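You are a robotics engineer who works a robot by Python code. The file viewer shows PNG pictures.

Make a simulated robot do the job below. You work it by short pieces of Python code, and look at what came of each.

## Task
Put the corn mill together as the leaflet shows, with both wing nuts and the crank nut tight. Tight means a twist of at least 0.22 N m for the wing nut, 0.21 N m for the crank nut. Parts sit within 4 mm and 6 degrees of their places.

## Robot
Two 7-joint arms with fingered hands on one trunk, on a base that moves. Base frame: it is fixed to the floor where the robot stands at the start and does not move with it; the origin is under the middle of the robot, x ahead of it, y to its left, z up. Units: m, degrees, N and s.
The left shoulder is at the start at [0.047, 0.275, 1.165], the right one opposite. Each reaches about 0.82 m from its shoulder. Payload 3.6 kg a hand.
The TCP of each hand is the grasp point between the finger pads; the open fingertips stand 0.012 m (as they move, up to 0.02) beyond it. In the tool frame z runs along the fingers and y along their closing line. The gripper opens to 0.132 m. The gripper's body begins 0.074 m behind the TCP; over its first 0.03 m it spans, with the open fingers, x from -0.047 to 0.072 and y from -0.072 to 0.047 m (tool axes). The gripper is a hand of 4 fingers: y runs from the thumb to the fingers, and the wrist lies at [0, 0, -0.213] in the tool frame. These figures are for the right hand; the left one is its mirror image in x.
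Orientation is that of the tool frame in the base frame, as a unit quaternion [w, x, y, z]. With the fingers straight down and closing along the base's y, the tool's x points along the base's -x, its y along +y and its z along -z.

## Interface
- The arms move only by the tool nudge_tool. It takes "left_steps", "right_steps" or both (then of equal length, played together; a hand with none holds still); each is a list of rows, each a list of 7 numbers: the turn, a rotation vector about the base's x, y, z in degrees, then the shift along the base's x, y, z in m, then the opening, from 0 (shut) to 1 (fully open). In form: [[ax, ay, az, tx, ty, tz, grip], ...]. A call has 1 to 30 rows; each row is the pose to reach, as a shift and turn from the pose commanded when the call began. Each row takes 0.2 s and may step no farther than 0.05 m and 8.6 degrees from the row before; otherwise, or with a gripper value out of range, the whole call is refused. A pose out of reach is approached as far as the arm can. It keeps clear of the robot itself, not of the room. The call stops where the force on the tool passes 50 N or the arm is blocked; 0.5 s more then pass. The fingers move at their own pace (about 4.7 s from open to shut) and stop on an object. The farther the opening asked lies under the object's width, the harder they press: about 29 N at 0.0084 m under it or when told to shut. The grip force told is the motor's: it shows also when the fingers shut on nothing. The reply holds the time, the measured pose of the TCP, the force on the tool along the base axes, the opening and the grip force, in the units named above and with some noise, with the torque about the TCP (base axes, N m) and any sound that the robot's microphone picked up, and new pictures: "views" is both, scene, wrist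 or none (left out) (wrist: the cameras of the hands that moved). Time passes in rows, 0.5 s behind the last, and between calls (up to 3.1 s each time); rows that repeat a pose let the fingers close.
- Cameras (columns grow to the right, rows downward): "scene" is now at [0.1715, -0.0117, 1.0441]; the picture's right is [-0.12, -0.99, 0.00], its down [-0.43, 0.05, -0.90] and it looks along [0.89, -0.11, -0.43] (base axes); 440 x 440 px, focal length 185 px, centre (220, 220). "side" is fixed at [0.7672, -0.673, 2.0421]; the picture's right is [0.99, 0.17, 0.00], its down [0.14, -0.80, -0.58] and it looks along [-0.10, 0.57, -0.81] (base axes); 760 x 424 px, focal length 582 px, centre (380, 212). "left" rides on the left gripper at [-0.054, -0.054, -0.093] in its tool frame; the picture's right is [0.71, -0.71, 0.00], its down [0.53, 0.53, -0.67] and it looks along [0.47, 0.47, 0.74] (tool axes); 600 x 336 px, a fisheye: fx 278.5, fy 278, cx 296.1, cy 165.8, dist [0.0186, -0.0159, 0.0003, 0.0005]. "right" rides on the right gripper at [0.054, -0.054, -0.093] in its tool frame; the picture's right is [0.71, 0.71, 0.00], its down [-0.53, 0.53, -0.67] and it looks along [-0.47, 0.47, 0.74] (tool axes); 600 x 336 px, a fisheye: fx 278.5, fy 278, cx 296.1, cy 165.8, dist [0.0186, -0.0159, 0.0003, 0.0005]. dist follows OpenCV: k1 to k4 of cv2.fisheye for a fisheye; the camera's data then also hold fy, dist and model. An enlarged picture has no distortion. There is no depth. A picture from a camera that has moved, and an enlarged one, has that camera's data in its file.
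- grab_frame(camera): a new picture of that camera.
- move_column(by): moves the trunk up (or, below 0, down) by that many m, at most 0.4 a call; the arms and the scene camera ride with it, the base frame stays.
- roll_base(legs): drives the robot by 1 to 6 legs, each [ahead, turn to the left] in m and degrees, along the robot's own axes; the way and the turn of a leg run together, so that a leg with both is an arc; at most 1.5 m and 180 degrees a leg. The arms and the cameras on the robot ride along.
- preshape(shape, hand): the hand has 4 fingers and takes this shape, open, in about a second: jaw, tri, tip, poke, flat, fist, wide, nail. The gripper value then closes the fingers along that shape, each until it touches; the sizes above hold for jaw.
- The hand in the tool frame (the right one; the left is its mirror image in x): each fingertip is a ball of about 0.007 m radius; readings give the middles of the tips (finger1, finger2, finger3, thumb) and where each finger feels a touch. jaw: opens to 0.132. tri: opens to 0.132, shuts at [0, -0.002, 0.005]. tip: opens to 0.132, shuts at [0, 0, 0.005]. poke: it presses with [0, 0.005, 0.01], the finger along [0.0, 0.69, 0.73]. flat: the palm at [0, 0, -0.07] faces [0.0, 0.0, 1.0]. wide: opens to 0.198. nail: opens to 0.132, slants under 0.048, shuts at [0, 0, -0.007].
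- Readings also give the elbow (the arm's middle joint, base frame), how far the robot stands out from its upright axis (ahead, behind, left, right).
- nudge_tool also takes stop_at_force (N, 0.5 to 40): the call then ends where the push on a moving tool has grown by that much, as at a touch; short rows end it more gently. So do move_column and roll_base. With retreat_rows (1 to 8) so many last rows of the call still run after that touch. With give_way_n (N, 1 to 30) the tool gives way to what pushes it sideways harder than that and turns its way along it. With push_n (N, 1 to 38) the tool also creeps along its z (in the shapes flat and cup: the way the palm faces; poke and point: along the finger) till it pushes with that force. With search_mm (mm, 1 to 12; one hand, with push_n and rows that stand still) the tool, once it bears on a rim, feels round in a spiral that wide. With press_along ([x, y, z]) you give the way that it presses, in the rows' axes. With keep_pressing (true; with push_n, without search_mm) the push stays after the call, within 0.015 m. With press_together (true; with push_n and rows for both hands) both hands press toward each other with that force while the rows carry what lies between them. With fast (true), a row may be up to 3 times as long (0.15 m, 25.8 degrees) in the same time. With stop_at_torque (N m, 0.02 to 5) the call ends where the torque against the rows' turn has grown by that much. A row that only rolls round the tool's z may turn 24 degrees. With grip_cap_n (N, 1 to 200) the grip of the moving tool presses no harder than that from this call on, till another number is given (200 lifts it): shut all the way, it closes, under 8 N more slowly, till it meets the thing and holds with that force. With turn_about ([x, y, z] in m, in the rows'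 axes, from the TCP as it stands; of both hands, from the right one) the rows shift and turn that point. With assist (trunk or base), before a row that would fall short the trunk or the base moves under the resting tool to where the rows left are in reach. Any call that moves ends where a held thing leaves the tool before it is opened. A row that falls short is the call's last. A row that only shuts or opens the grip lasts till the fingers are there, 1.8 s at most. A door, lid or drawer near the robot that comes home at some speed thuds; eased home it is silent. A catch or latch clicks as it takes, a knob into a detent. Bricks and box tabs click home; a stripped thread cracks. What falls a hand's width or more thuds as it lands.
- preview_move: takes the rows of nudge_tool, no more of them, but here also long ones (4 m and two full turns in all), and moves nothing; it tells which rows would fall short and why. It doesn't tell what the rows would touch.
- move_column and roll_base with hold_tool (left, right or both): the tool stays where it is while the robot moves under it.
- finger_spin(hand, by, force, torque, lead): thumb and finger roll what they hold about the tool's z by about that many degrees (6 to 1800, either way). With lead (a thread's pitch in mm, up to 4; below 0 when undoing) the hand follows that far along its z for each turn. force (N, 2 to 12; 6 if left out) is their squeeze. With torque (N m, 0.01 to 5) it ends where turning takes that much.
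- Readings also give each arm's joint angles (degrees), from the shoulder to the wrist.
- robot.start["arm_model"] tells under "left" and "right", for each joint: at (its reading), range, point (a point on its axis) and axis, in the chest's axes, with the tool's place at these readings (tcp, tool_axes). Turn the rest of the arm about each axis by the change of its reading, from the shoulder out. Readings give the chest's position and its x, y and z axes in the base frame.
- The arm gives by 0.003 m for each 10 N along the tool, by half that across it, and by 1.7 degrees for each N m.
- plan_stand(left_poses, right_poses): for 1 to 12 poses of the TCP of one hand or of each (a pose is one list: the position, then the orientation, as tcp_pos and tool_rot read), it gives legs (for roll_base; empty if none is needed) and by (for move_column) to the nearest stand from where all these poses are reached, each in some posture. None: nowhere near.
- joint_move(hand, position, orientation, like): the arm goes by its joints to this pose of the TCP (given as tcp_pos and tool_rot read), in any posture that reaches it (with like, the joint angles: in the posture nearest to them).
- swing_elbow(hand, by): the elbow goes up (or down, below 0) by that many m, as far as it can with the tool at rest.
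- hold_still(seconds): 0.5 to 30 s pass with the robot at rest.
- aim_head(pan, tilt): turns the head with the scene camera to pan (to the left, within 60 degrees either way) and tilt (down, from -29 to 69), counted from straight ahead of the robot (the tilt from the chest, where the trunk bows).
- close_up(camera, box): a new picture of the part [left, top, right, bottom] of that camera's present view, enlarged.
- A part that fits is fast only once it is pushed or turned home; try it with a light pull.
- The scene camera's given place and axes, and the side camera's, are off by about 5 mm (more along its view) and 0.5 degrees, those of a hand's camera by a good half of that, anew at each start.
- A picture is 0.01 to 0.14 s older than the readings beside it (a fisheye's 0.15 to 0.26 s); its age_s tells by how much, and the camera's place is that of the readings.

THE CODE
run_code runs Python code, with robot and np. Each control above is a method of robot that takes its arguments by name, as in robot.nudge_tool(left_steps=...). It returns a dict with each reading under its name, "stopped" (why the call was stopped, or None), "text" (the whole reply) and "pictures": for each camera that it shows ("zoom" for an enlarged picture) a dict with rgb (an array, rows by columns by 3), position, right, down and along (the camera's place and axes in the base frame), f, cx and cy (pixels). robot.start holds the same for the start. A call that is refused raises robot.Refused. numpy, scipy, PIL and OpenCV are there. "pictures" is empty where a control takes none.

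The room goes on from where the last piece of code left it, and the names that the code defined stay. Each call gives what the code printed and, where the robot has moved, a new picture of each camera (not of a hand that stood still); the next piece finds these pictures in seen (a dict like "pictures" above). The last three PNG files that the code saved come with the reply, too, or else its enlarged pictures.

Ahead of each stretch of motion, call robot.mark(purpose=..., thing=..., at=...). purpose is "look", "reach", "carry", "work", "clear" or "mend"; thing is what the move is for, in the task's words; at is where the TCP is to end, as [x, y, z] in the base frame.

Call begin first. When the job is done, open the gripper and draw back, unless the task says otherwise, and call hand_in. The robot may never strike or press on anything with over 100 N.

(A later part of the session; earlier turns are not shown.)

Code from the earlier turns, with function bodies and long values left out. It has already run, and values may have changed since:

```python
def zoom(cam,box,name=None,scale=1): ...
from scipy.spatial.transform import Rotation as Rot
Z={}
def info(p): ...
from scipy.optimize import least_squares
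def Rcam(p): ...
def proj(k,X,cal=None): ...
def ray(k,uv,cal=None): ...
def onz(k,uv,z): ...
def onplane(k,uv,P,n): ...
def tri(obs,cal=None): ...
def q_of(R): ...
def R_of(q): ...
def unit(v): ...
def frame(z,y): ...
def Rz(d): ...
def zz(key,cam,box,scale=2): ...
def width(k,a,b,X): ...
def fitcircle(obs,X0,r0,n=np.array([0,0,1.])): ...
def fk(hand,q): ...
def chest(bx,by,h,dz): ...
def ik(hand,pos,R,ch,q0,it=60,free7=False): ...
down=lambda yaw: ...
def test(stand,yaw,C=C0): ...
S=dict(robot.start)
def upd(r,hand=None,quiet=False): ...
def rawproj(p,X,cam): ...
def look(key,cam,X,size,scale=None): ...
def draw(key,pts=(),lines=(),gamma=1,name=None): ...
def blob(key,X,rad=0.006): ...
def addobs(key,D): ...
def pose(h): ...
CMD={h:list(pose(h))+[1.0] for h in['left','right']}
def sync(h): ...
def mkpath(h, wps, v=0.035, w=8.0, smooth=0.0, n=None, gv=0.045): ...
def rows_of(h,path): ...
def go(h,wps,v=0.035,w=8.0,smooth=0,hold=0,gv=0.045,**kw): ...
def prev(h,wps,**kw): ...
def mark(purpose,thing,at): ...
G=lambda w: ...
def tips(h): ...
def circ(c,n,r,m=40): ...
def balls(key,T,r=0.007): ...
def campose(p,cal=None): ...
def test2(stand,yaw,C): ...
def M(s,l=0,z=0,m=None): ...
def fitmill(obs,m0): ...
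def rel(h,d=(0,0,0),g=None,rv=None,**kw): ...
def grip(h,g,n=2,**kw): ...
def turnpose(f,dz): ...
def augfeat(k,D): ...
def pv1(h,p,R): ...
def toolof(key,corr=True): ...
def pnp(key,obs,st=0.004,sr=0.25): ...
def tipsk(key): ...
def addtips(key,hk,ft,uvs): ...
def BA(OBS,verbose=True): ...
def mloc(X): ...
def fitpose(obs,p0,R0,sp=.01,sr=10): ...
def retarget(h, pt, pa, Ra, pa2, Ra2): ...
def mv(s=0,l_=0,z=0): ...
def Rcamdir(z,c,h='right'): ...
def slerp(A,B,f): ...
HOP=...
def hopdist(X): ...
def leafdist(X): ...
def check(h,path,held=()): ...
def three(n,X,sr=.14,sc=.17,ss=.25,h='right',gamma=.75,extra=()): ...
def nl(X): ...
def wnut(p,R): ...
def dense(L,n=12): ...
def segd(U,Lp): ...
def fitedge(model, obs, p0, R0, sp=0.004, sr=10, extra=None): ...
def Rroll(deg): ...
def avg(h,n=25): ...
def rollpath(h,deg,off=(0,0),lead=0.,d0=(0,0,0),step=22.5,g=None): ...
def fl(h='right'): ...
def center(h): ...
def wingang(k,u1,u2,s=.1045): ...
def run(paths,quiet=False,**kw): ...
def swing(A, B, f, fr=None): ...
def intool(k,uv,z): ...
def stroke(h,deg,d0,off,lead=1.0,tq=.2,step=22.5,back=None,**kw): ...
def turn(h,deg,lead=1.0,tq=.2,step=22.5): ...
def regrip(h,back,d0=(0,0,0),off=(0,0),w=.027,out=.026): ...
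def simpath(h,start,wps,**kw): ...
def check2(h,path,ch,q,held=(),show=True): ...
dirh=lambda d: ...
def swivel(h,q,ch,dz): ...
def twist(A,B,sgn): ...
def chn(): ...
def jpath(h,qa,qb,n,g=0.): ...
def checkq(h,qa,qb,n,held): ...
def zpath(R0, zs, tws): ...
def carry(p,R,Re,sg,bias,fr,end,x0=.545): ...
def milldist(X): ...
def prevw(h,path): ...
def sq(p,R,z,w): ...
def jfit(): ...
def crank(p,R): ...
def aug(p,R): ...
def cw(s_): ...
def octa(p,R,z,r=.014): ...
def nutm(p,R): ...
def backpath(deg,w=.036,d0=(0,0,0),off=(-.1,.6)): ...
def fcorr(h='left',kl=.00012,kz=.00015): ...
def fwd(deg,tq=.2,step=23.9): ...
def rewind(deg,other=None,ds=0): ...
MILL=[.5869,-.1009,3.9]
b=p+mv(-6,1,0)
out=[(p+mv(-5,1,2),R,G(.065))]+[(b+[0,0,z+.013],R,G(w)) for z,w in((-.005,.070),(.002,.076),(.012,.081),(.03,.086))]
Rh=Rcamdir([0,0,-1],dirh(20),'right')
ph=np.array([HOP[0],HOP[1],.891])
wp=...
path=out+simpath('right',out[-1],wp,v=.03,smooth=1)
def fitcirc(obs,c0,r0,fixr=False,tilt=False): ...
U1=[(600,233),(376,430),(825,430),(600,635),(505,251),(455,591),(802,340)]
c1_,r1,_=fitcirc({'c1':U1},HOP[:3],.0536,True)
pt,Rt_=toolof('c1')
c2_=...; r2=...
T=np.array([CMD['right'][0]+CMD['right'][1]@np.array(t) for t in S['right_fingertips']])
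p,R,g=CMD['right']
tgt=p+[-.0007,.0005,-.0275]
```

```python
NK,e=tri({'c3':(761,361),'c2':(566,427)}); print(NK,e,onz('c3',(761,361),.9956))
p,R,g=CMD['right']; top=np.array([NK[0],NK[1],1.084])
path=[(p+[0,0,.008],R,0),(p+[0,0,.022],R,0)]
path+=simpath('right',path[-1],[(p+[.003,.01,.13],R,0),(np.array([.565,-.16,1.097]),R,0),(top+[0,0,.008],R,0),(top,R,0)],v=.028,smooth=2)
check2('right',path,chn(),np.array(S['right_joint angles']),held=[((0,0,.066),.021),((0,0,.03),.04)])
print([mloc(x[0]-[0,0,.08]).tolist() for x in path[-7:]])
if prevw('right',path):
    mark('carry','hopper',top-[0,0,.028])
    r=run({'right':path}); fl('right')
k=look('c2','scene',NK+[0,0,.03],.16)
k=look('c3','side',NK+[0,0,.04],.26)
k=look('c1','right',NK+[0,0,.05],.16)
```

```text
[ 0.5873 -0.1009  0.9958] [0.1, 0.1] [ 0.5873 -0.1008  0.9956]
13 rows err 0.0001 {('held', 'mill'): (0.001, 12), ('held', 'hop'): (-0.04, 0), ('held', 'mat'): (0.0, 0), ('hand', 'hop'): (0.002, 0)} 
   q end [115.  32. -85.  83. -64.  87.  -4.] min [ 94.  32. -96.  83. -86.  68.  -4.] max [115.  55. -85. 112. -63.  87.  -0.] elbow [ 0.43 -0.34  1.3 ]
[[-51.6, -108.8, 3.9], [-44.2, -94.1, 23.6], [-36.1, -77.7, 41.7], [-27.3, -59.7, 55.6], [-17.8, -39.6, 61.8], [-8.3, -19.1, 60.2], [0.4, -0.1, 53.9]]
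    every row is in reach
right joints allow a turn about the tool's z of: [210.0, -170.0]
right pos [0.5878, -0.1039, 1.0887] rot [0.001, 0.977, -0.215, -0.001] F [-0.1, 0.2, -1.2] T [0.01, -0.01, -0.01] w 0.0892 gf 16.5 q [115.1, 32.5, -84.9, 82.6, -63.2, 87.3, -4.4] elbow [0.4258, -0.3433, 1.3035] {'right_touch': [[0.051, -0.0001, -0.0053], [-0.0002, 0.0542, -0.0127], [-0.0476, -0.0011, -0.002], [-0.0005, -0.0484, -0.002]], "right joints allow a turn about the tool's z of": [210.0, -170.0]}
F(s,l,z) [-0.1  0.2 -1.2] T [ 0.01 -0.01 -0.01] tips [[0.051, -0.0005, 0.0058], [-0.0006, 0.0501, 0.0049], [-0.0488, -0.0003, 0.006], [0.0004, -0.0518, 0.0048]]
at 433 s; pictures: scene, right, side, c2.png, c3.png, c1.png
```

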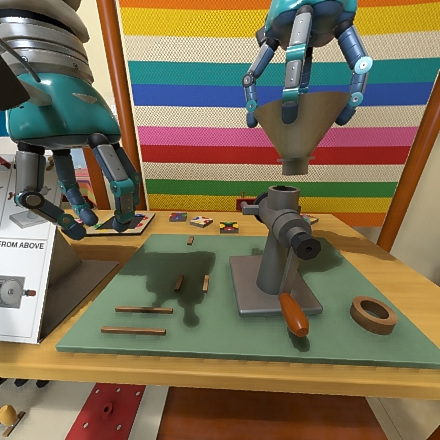

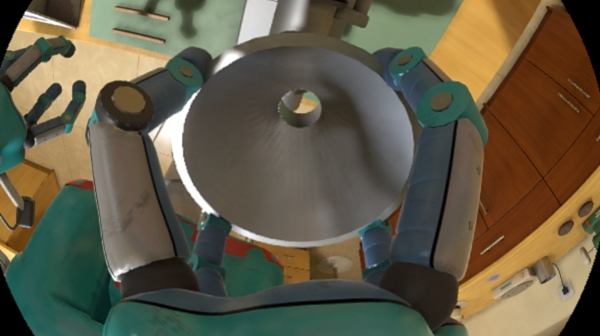

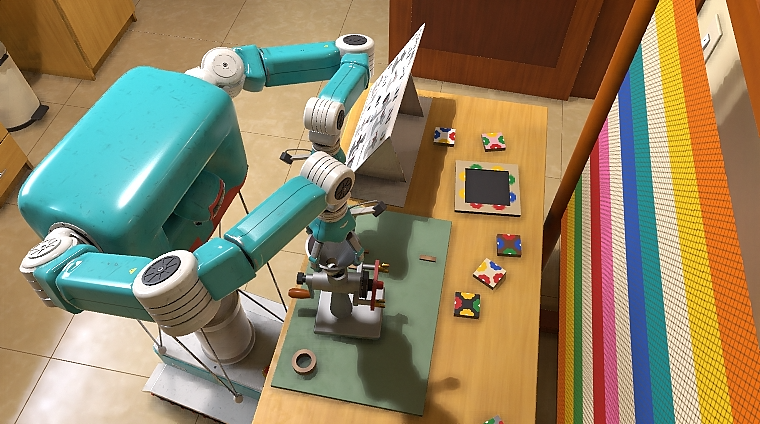

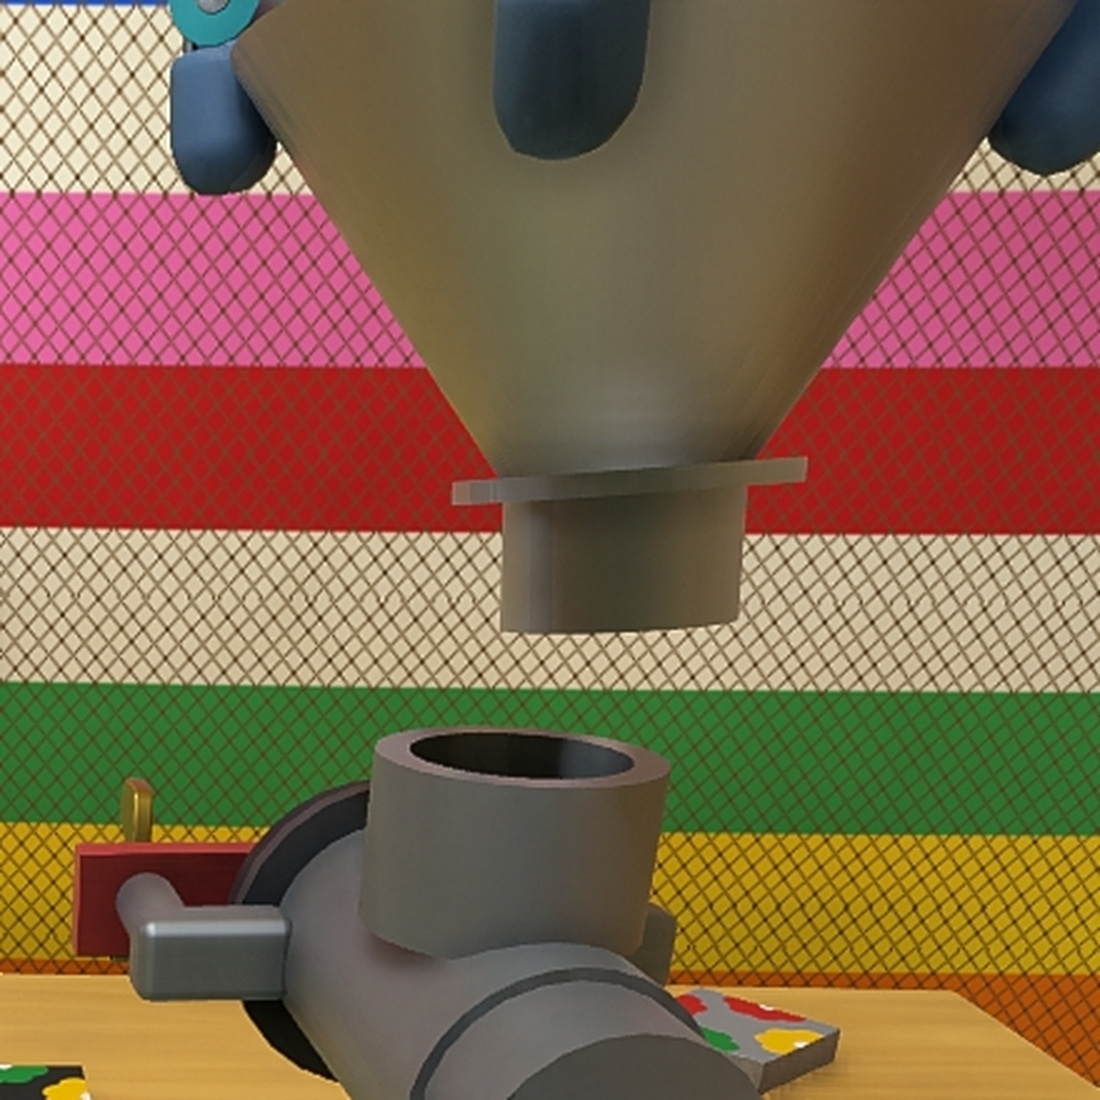

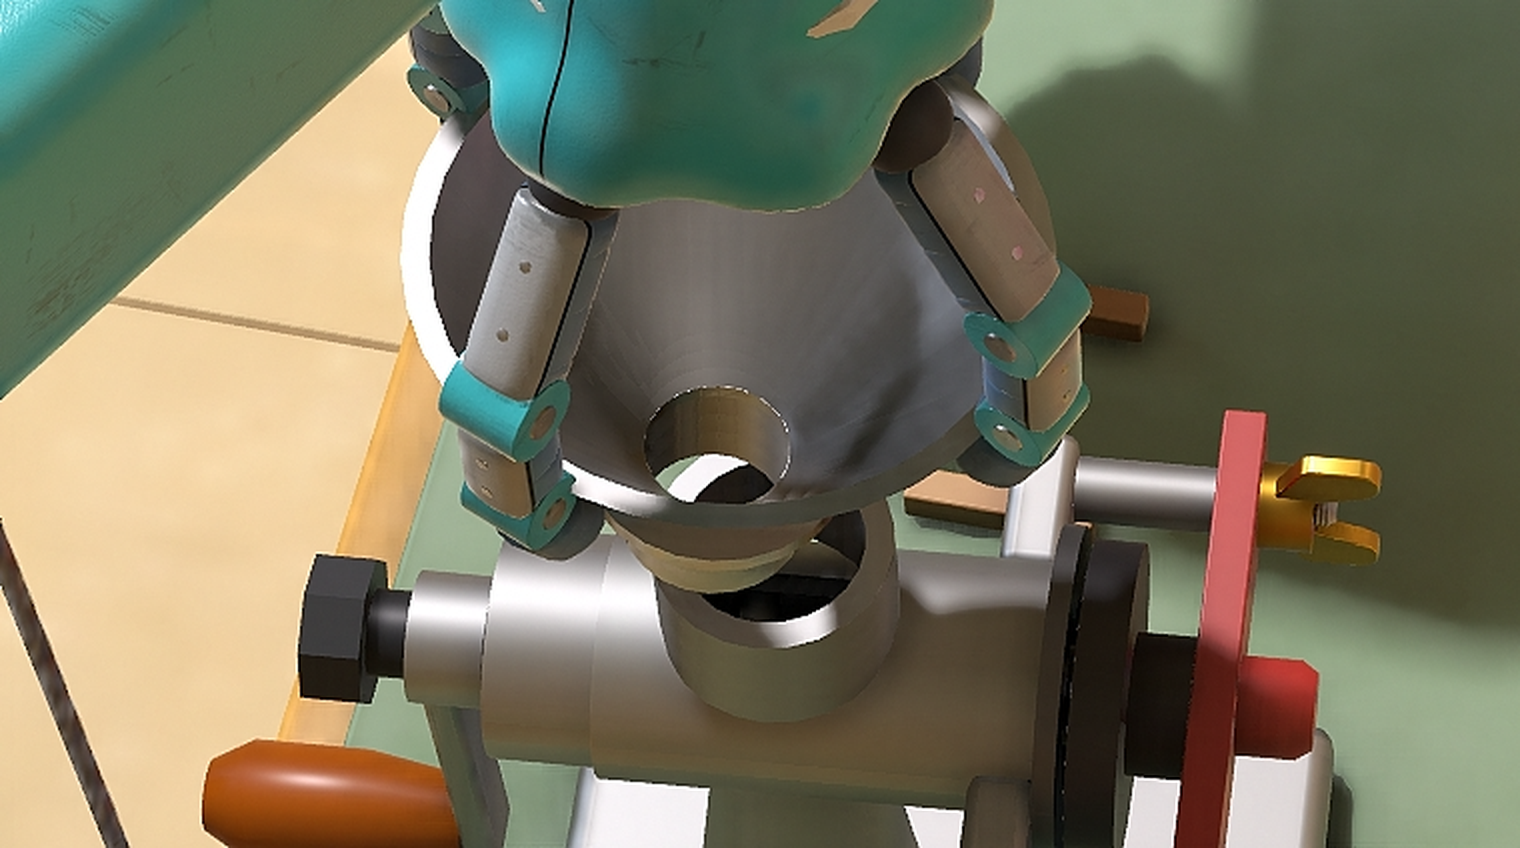

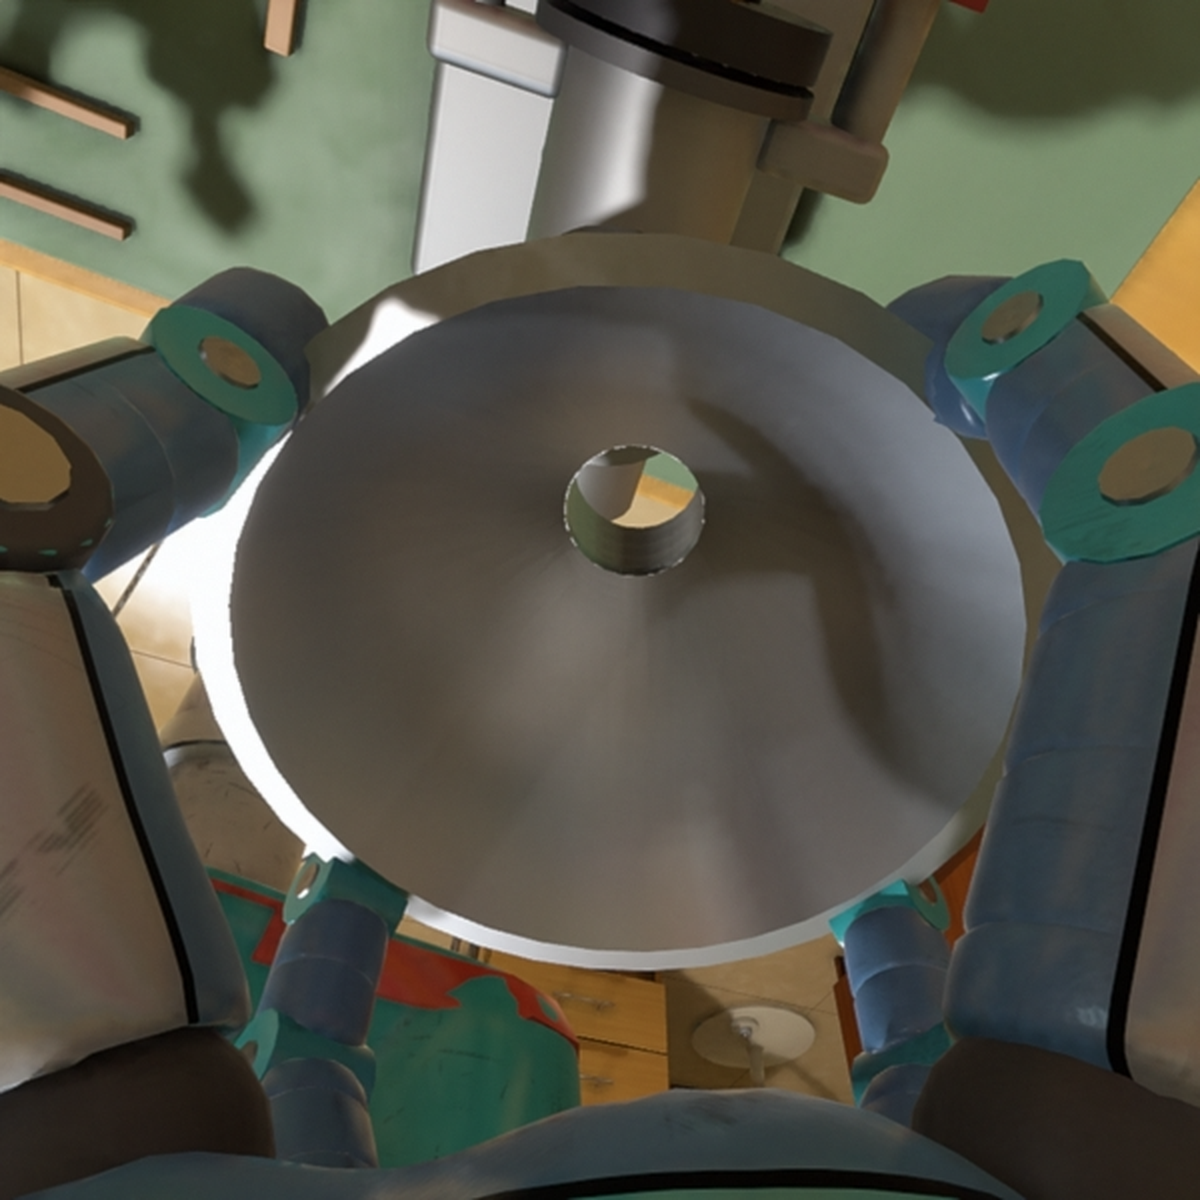

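```python
HG=dict(rim=(0,.0536),inn=(0,.0487),thr=(.059,.0122),ft=(.056,.0225),fb=(.059,.0225),sp=(.076,.0155))
def hopm(c,n,Gm=None): return {k:circ(c-n*d,n,r,m=180) for k,(d,r) in (Gm or HG).items()}
def segd(P,u):
    A=P[:-1];B=P[1:]-A;t=np.clip(((u-A)*B).sum(1)/(B*B).sum(1),0,1); return np.linalg.norm(A+B*t[:,None]-u,axis=1).min()
def fithop(obs,c0,n0,geo=False):
    ks=list(HG)
    def un(x):
        Gm={k:(HG[k][0]+(x[5+2*i] if k not in('rim','inn') else 0),HG[k][1]+x[6+2*i]) for i,k in enumerate(ks)}
        return np.array(c0)+x[:3],unit(np.array(n0)+[x[3]*10,x[4]*10,0]),Gm
    def f(x):
        c,n,Gm=un(x); Mo=hopm(c,n,Gm); r=[]
        for k,nm,u in obs:
            off=x[-3:] if Z[k]['cam']=='right' else 0
            r.append(segd(proj(k,Mo[nm]+off),np.array(u,float))/Z[k]['scale']/Z[k]['f']*np.dot(c-Z[k]['position'],Z[k]['along'])/.0003)
        return np.r_[r,x[5:-3]/(.002 if geo else .00005),x[-3:]/.003]
    s=least_squares(f,np.zeros(5+12+3),x_scale=.001,loss='soft_l1',diff_step=None); print('res',np.round(s.fun[:len(obs)]*.3,1),'handcam off',s.x[-3:]*1000); return un(s.x)
obs=[('c1','rim',u) for u in[(640,233),(192,600),(640,970),(400,281),(860,291),(270,807),(975,826)]]+[('c1','inn',u) for u in[(640,286),(231,610),(1026,630),(640,951)]]+[('c1','thr',u) for u in[(634,446),(564,510),(705,512),(635,576)]]
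obs+=[('c3','rim',u) for u in[(401,255),(720,526),(440,128),(1047,205),(880,492)]]+[('c3','thr',u) for u in[(720,386),(645,450),(790,445)]]+[('c3','fb',(720,593)),('c3','fb',(660,574)),('c3','fb',(785,571))][:0]
obs+=[('c2','ft',(453,482)),('c2','ft',(808,457)),('c2','fb',(452,504)),('c2','fb',(807,479)),('c2','sp',(501,629)),('c2','sp',(739,619)),('c2','sp',(620,632)),('c2','fb',(630,495)),('c2','ft',(630,469))]
hc,hn,Gm=fithop(obs,np.array([.586,-.103,1.095]),[.05,.08,1],True); print(hc,hn,np.degrees(np.arccos(hn[2])),{k:np.round(np.array(v)*1000,1) for k,v in Gm.items()}); print('spigot-neck',(hc-hn*Gm['sp'][0]-NK)*1000)
for k in('c2','c3'): draw(k,lines=list(hopm(hc,hn,Gm).values())+[circ(NK,[0,0,1],.016)])
```

```text
res [0.1 0.1 0.1 0.1 0.2 0.2 0.7 0.  0.2 0.1 0.  0.1 0.2 0.  0.1 0.  0.1 0.
 0.1 0.9 0.1 0.1 0.1 0.  0.1 0.1 0.  0.2 0.1 0.1 0.1 0. ] handcam off [-1.2165 -1.5596  0.456 ]
[ 0.5863 -0.1029  1.0945] [0.0856 0.0757 0.9935] 6.559030165441207 {'rim': array([ 0. , 53.3]), 'inn': array([ 0. , 48.8]), 'thr': array([57. , 12.4]), 'ft': array([57.4, 23.6]), 'fb': array([60.4, 23.7]), 'sp': array([78.1, 16.7])}
spigot-neck [-7.6529 -7.8444 21.0882]
at 433 s; pictures: c2.png, c3.png
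```

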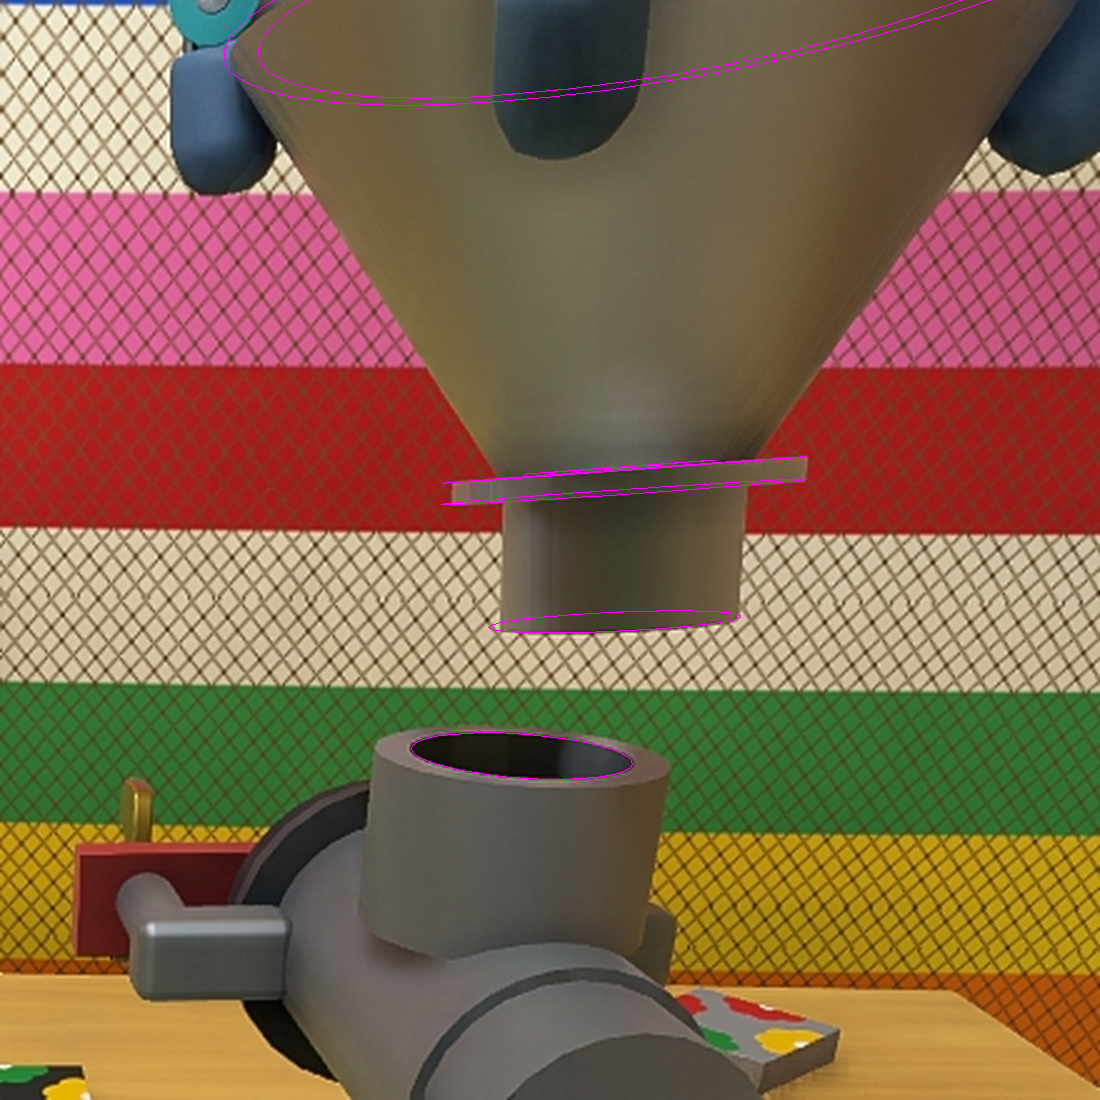

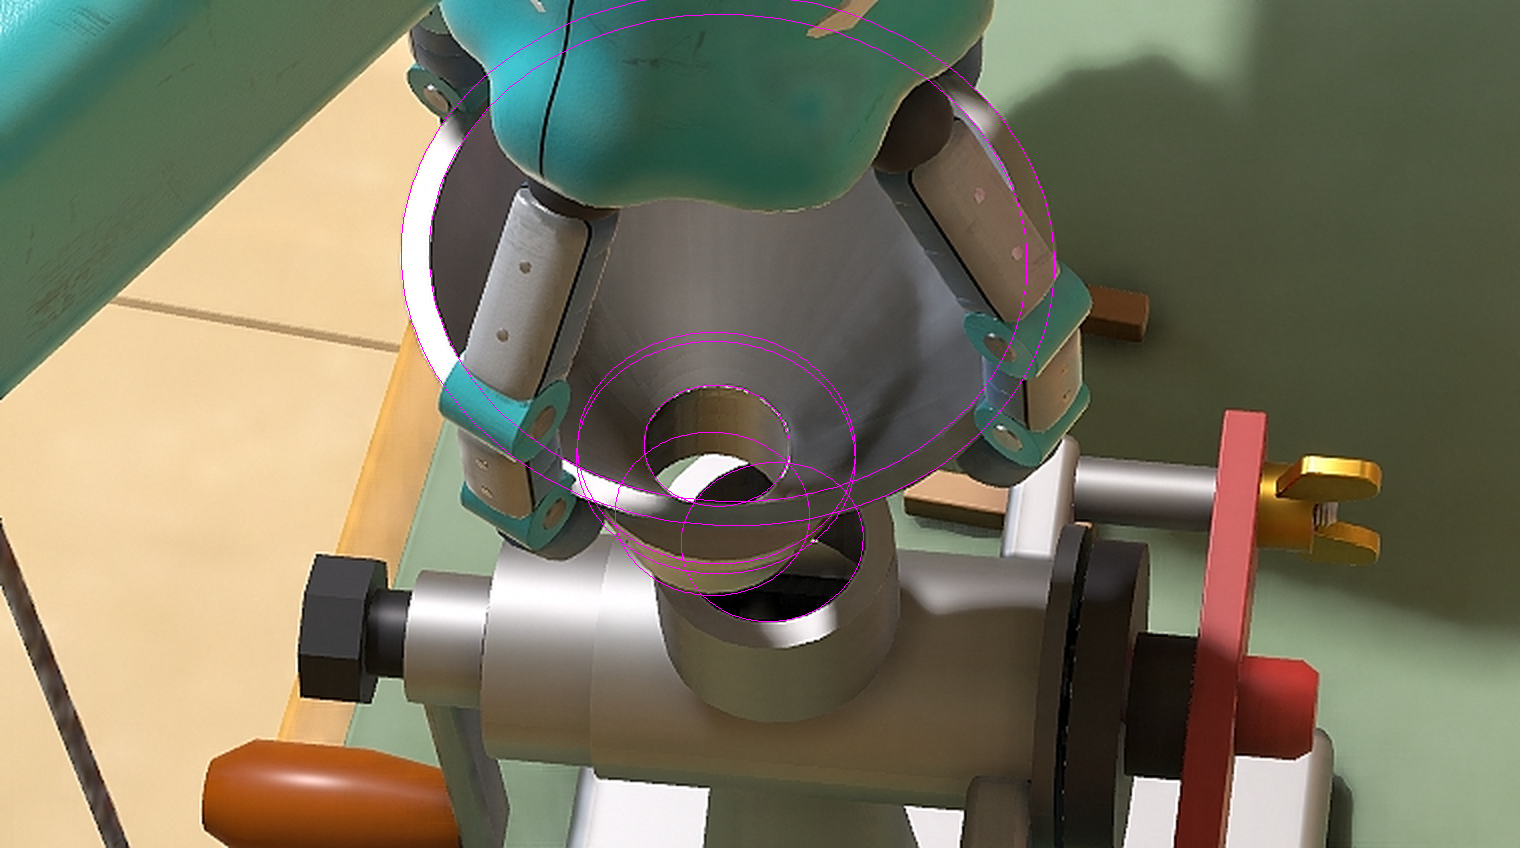

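```python
HG=dict(rim=(0,.0533),inn=(0,.0488),thr=(.057,.0124),ft=(.0574,.023),fb=(.0604,.023),sp=(.078,.0158))
def upright(hc,hn,dz,bias=(0,0,0)):
    sp=hc-hn*.078+np.array(bias); ax=np.cross(hn,[0,0,1.]); D=Rot.from_rotvec(ax).as_matrix(); p,R,g=CMD['right']
    return (NK+[0,0,dz]+D@(p-sp),D@R,0)
r=go('right',[upright(hc,hn,.004,(0,-.0005,0))],v=.006,w=2.0); fl('right')
k=look('c2','scene',NK+[0,0,.02],.11)
k=look('c3','side',NK+[0,0,.035],.22)
k=look('c1','right',NK+[0,0,.04],.16)
```

```text
right joints allow a turn about the tool's z of: [220.0, -170.0]
right pos [0.5904, -0.0988, 1.0721] rot [-0.046, 0.975, -0.215, 0.036] F [-0.2, 0.4, -1.5] T [0.01, -0.01, -0.02] w 0.0892 gf 15.8 q [113.0, 36.0, -84.6, 90.1, -67.6, 79.1, -0.7] elbow [0.4204, -0.366, 1.2974] {'right_touch': [[0.0509, -0.0001, -0.0043], [0.0003, 0.0528, -0.0132], [-0.0483, -0.0014, -0.0013], [-0.0001, -0.0494, -0.0024]], "right joints allow a turn about the tool's z of": [220.0, -170.0]}
F(s,l,z) [-0.2  0.4 -1.5] T [ 0.01 -0.01 -0.02] tips [[0.051, -0.0005, 0.0058], [0.0005, 0.051, 0.0062], [-0.0488, -0.0003, 0.006], [0.0004, -0.0518, 0.0048]]
at 434 s; pictures: scene, right, side, c2.png, c3.png, c1.png
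```

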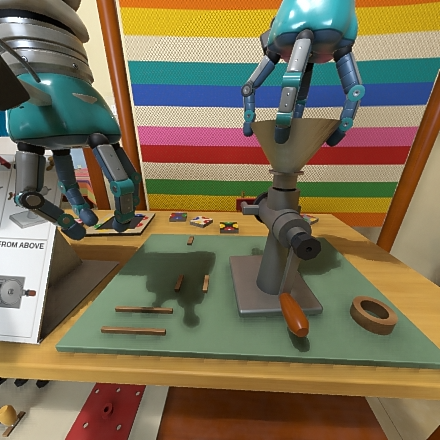

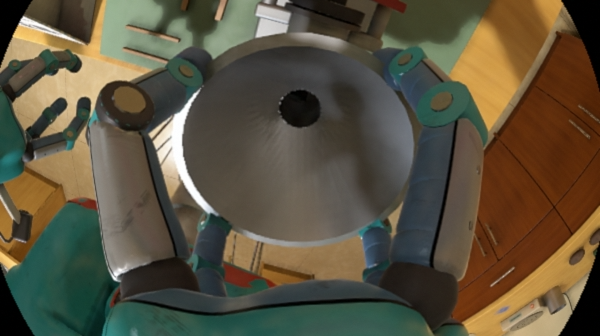

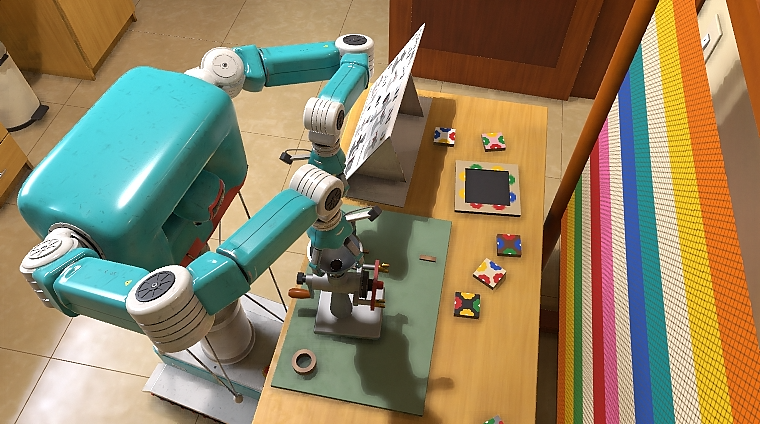

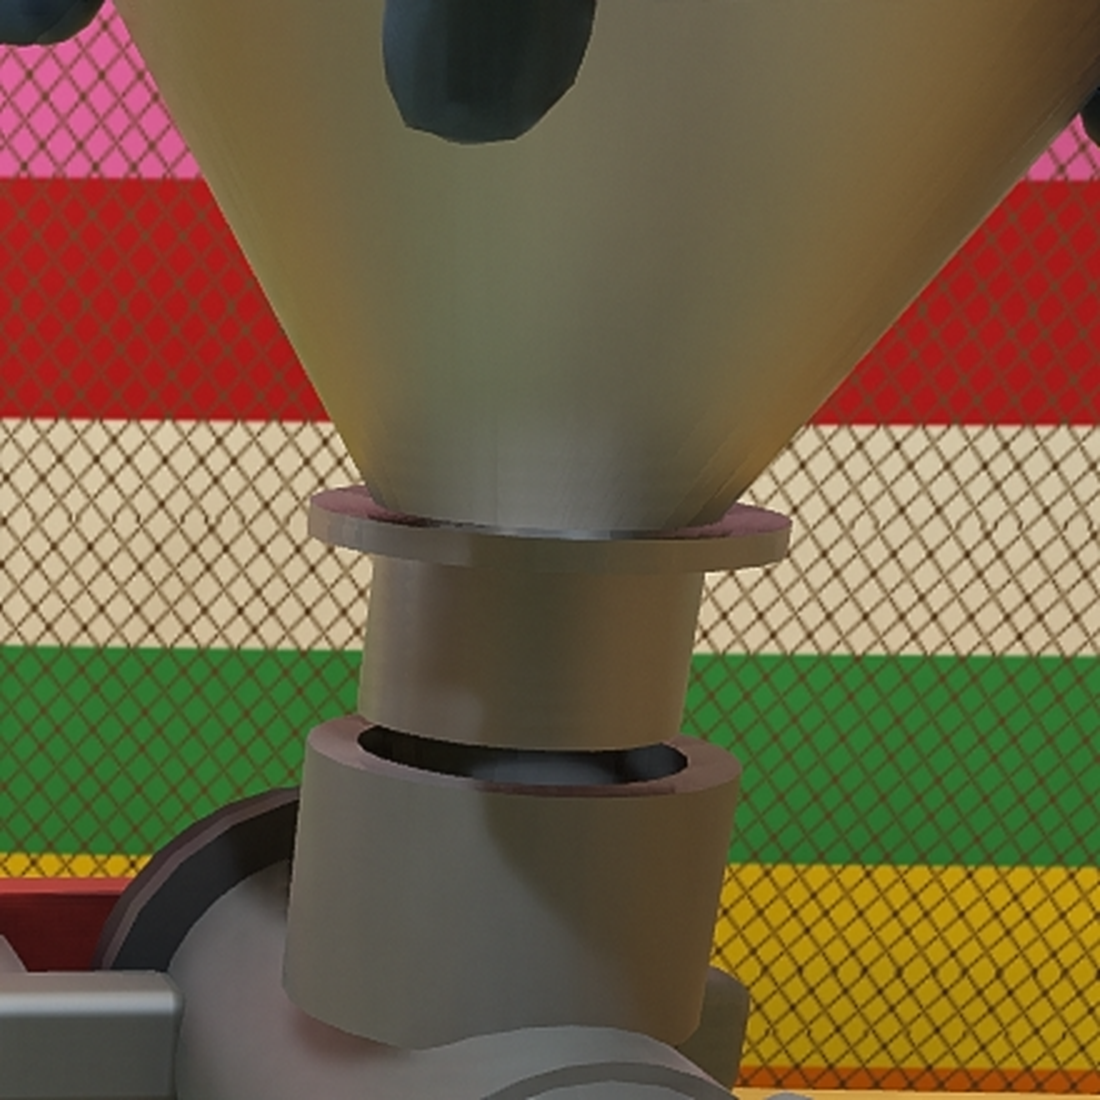

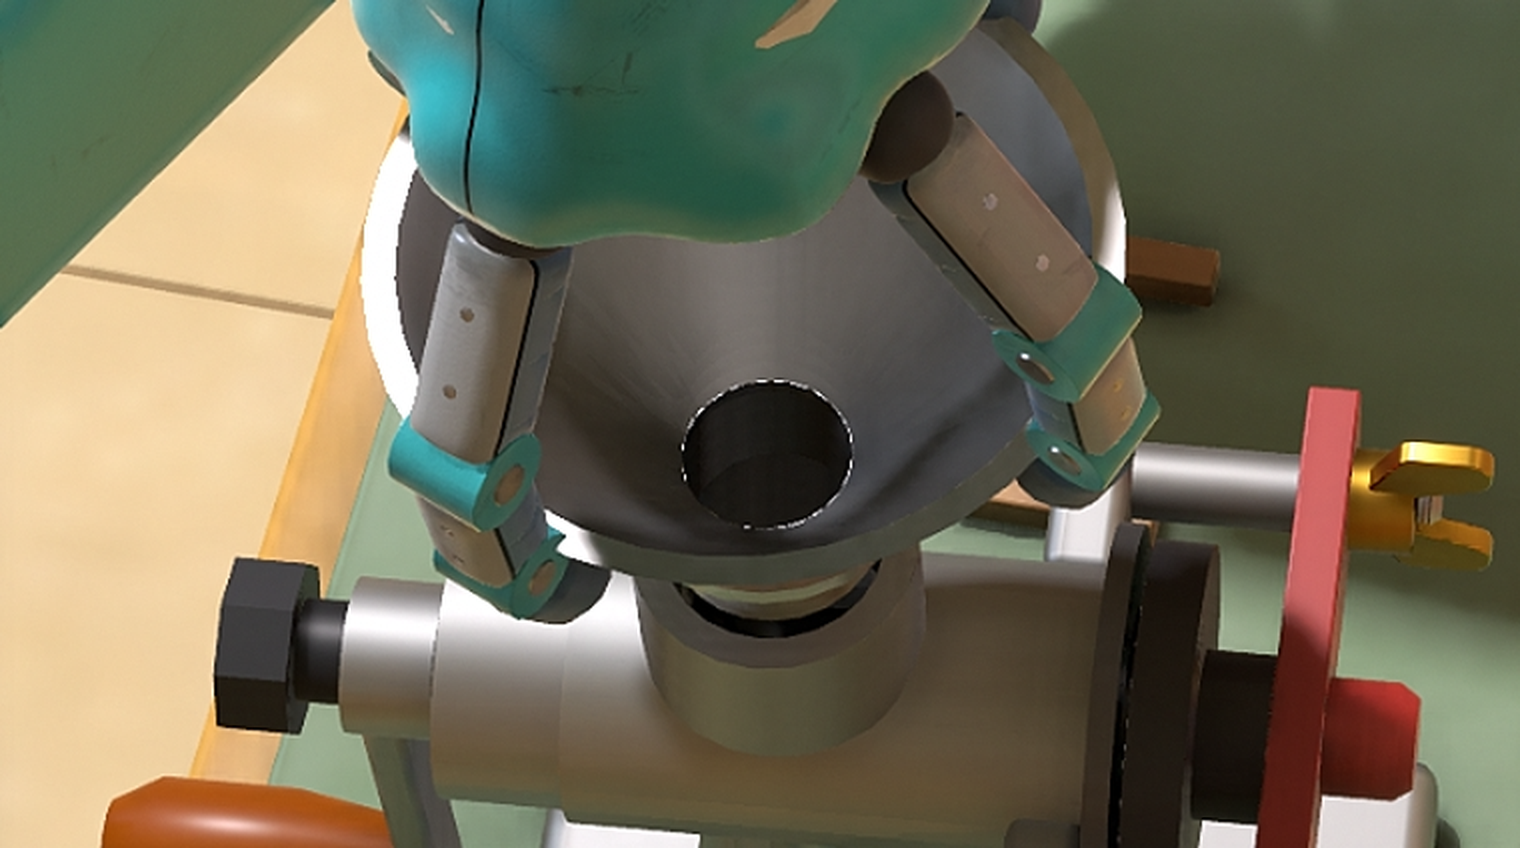

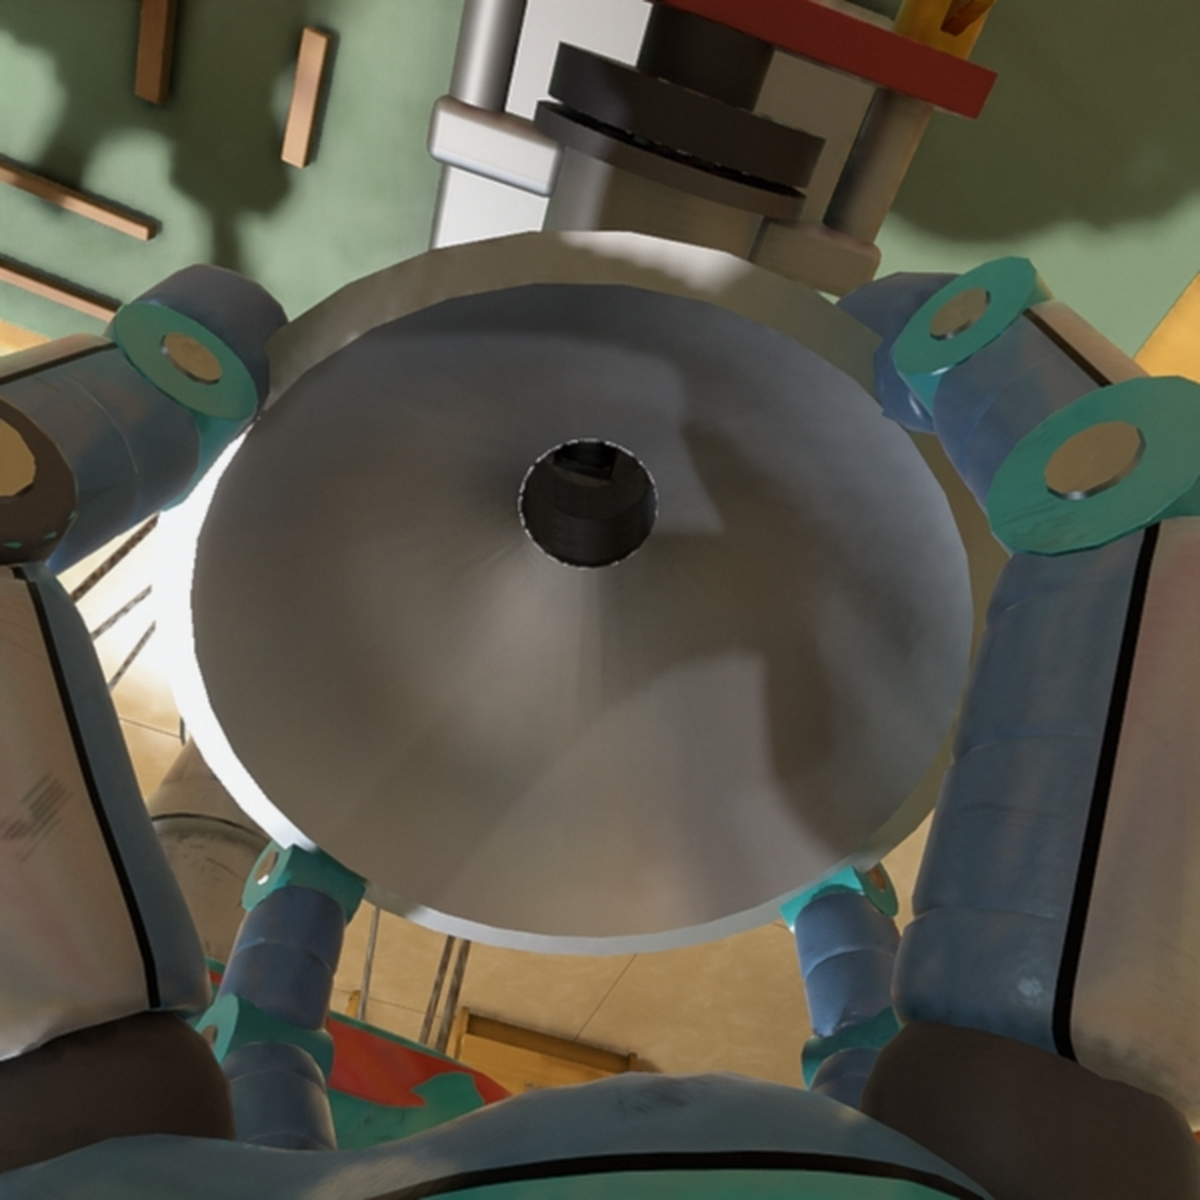

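```python
X1,e=tri({'c3':(767.5,454),'c2':(551,512)}); print((X1-NK)*1000,e)
print('spigot',(onplane('c2',(519,719),NK,unit(NK-Z['c2']['position']))-NK)*1000,'neck',(onplane('c2',(522,753),NK,unit(NK-Z['c2']['position']))-NK)*1000)
obs=[('c3','rim',u) for u in[(361,270),(740,585),(1126,215),(1025,30),(960,522),(400,415)]]+[('c3','thr',u) for u in[(772,379),(682,458),(853,450),(762,529)]]
obs+=[('c2','ft',(308,501)),('c2','ft',(794,521)),('c2','ft',(580,541)),('c2','fb',(600,573)),('c2','sp',(357,708)),('c2','sp',(681,731)),('c2','sp',(560,751))]
obs+=[('c1','rim',u) for u in[(590,230),(600,954),(340,288),(800,283),(915,828),(225,782)]]+[('c1','inn',u) for u in[(590,283),(192,600),(973,620),(600,937)]]+[('c1','thr',u) for u in[(588,439),(519,503),(657,503),(588,568)]]
hc,hn,Gm=fithop(obs,NK+[0,0,.082],[0,0,1]); print(hn,'spigot-neck',(hc-hn*.078-NK)*1000)
for k in('c2','c3'): draw(k,lines=list(hopm(hc,hn,Gm).values())+[circ(NK,[0,0,1],.016)])
```

```text
[ 0.064   0.7229 24.1105] [0.3, 0.3]
spigot [0.8529 0.5716 2.9876] neck [-0.0483  0.0881 -0.365 ]
res [0.4 0.1 0.5 0.  0.2 0.3 0.1 0.1 0.1 0.2 0.2 0.1 0.  0.2 0.2 0.1 0.2 0.
 0.  0.2 0.1 0.  0.3 0.1 0.  0.  0.1 0.1 0.  0.1 0.1] handcam off [-1.5113 -0.4655  1.2219]
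[ 0.003  -0.0081  1.    ] spigot-neck [0.1123 1.0847 3.5291]
at 434 s; pictures: c2.png, c3.png
```

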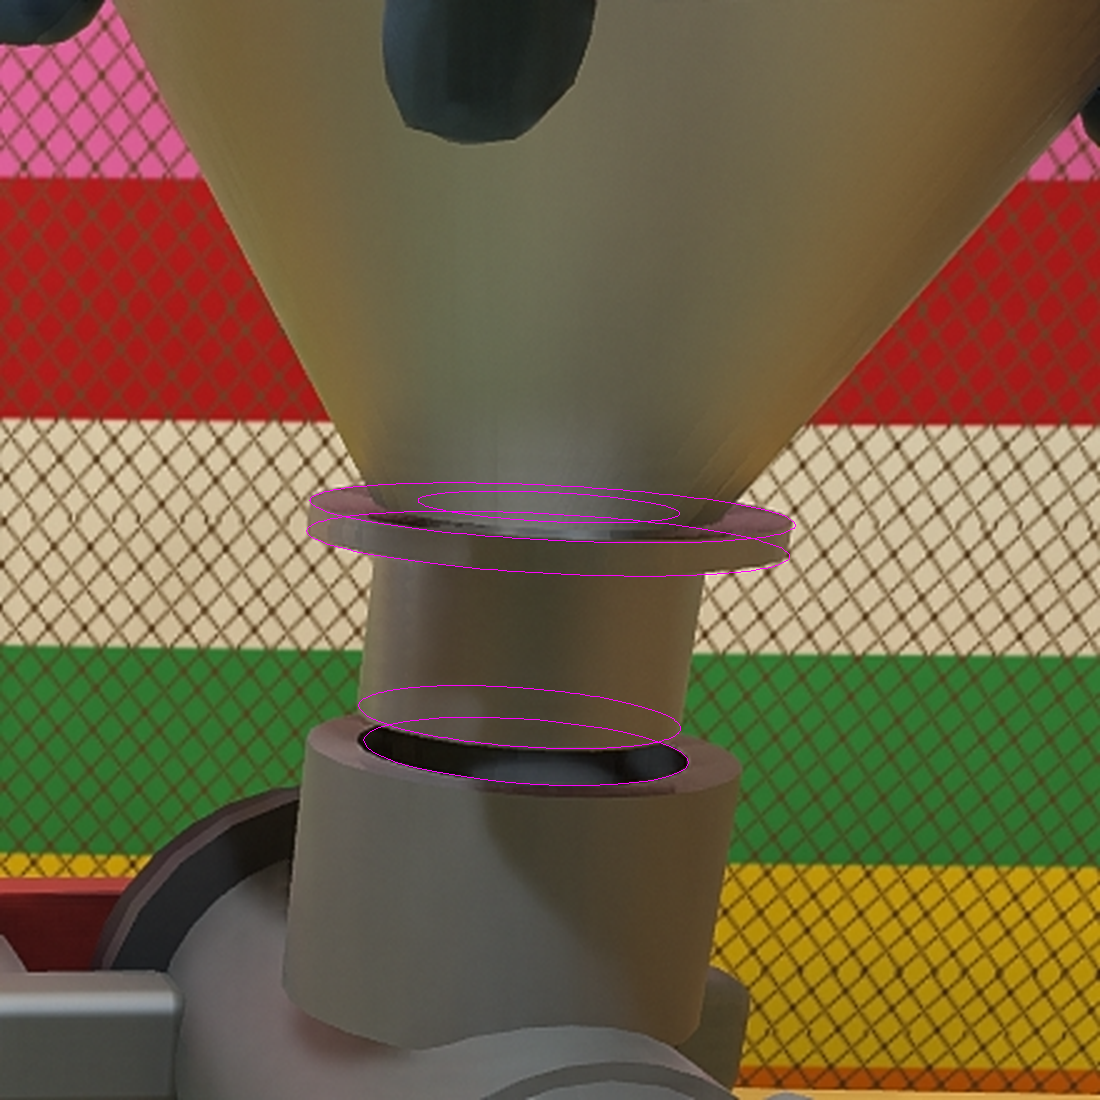

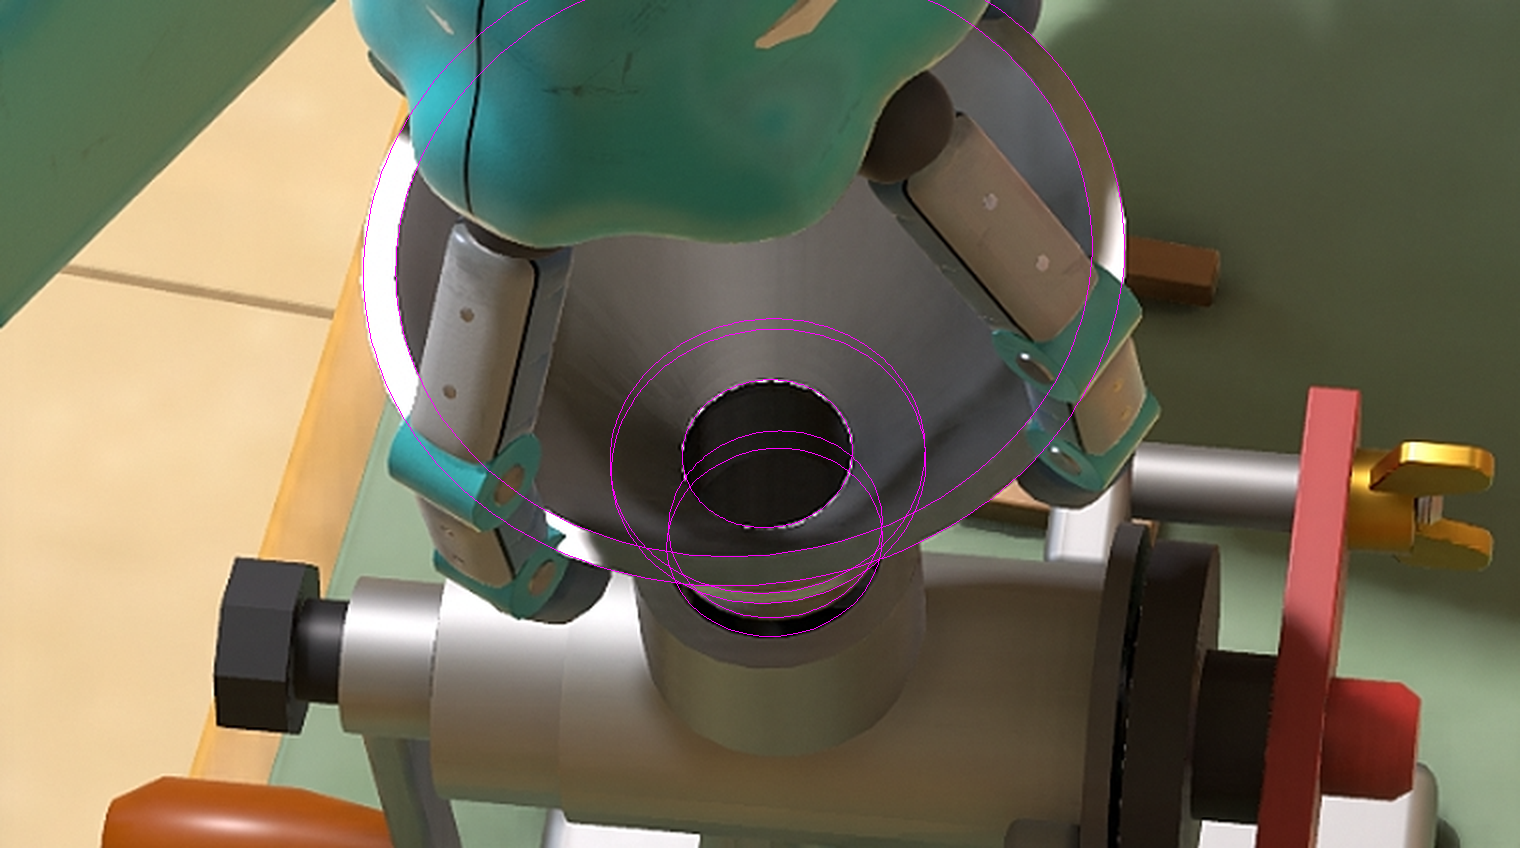

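```python
p,R,g=CMD['right']; PH1=p.copy()
path=[(p+[-.00015,-.00075,-z/1000],R,0) for z in(1,2,3,4,5,7,9,12,15,18,20,21.5,23)]
r=run({'right':path},stop_at_force=4); fl('right'); print((CMD['right'][0]-PH1)*1000)
k=look('c2','scene',NK+[0,0,.02],.11)
k=look('c3','side',NK+[0,0,.035],.22)
```

```text
right joints allow a turn about the tool's z of: [220.0, -170.0] | stopped in row 13 (right hand): the force on the tool changed by as much as was asked; the commanded pose now lies on the row's line, as far along as the tool got
right pos [0.5896, -0.0984, 1.05] rot [-0.045, 0.975, -0.215, 0.036] F [-0.1, -0.4, -0.4] T [-0.01, 0.02, -0.01] w 0.0892 gf 15.5 q [111.3, 35.5, -85.7, 91.7, -69.6, 77.0, 0.5] elbow [0.4235, -0.3629, 1.2876] {'right_touch': [[0.0511, -0.0002, -0.0054], [0.0001, 0.0534, -0.0127], [-0.0478, -0.001, -0.0025], [-0.0006, -0.0491, -0.0021]], "right joints allow a turn about the tool's z of": [220.0, -170.0]}
STOPPED: stopped in row 13 (right hand): the force on the tool changed by as much as was asked; the commanded pose now lies on the row's line, as far along as the tool got
F(s,l,z) [-0.1 -0.4 -0.4] T [-0.01  0.02 -0.01] tips [[0.051, -0.0005, 0.0058], [0.0005, 0.051, 0.0062], [-0.0488, -0.0003, 0.006], [-0.0005, -0.0515, 0.0061]]
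[  0.4109  -0.686  -17.6999]
at 437 s; pictures: scene, right, side, c2.png, c3.png
```

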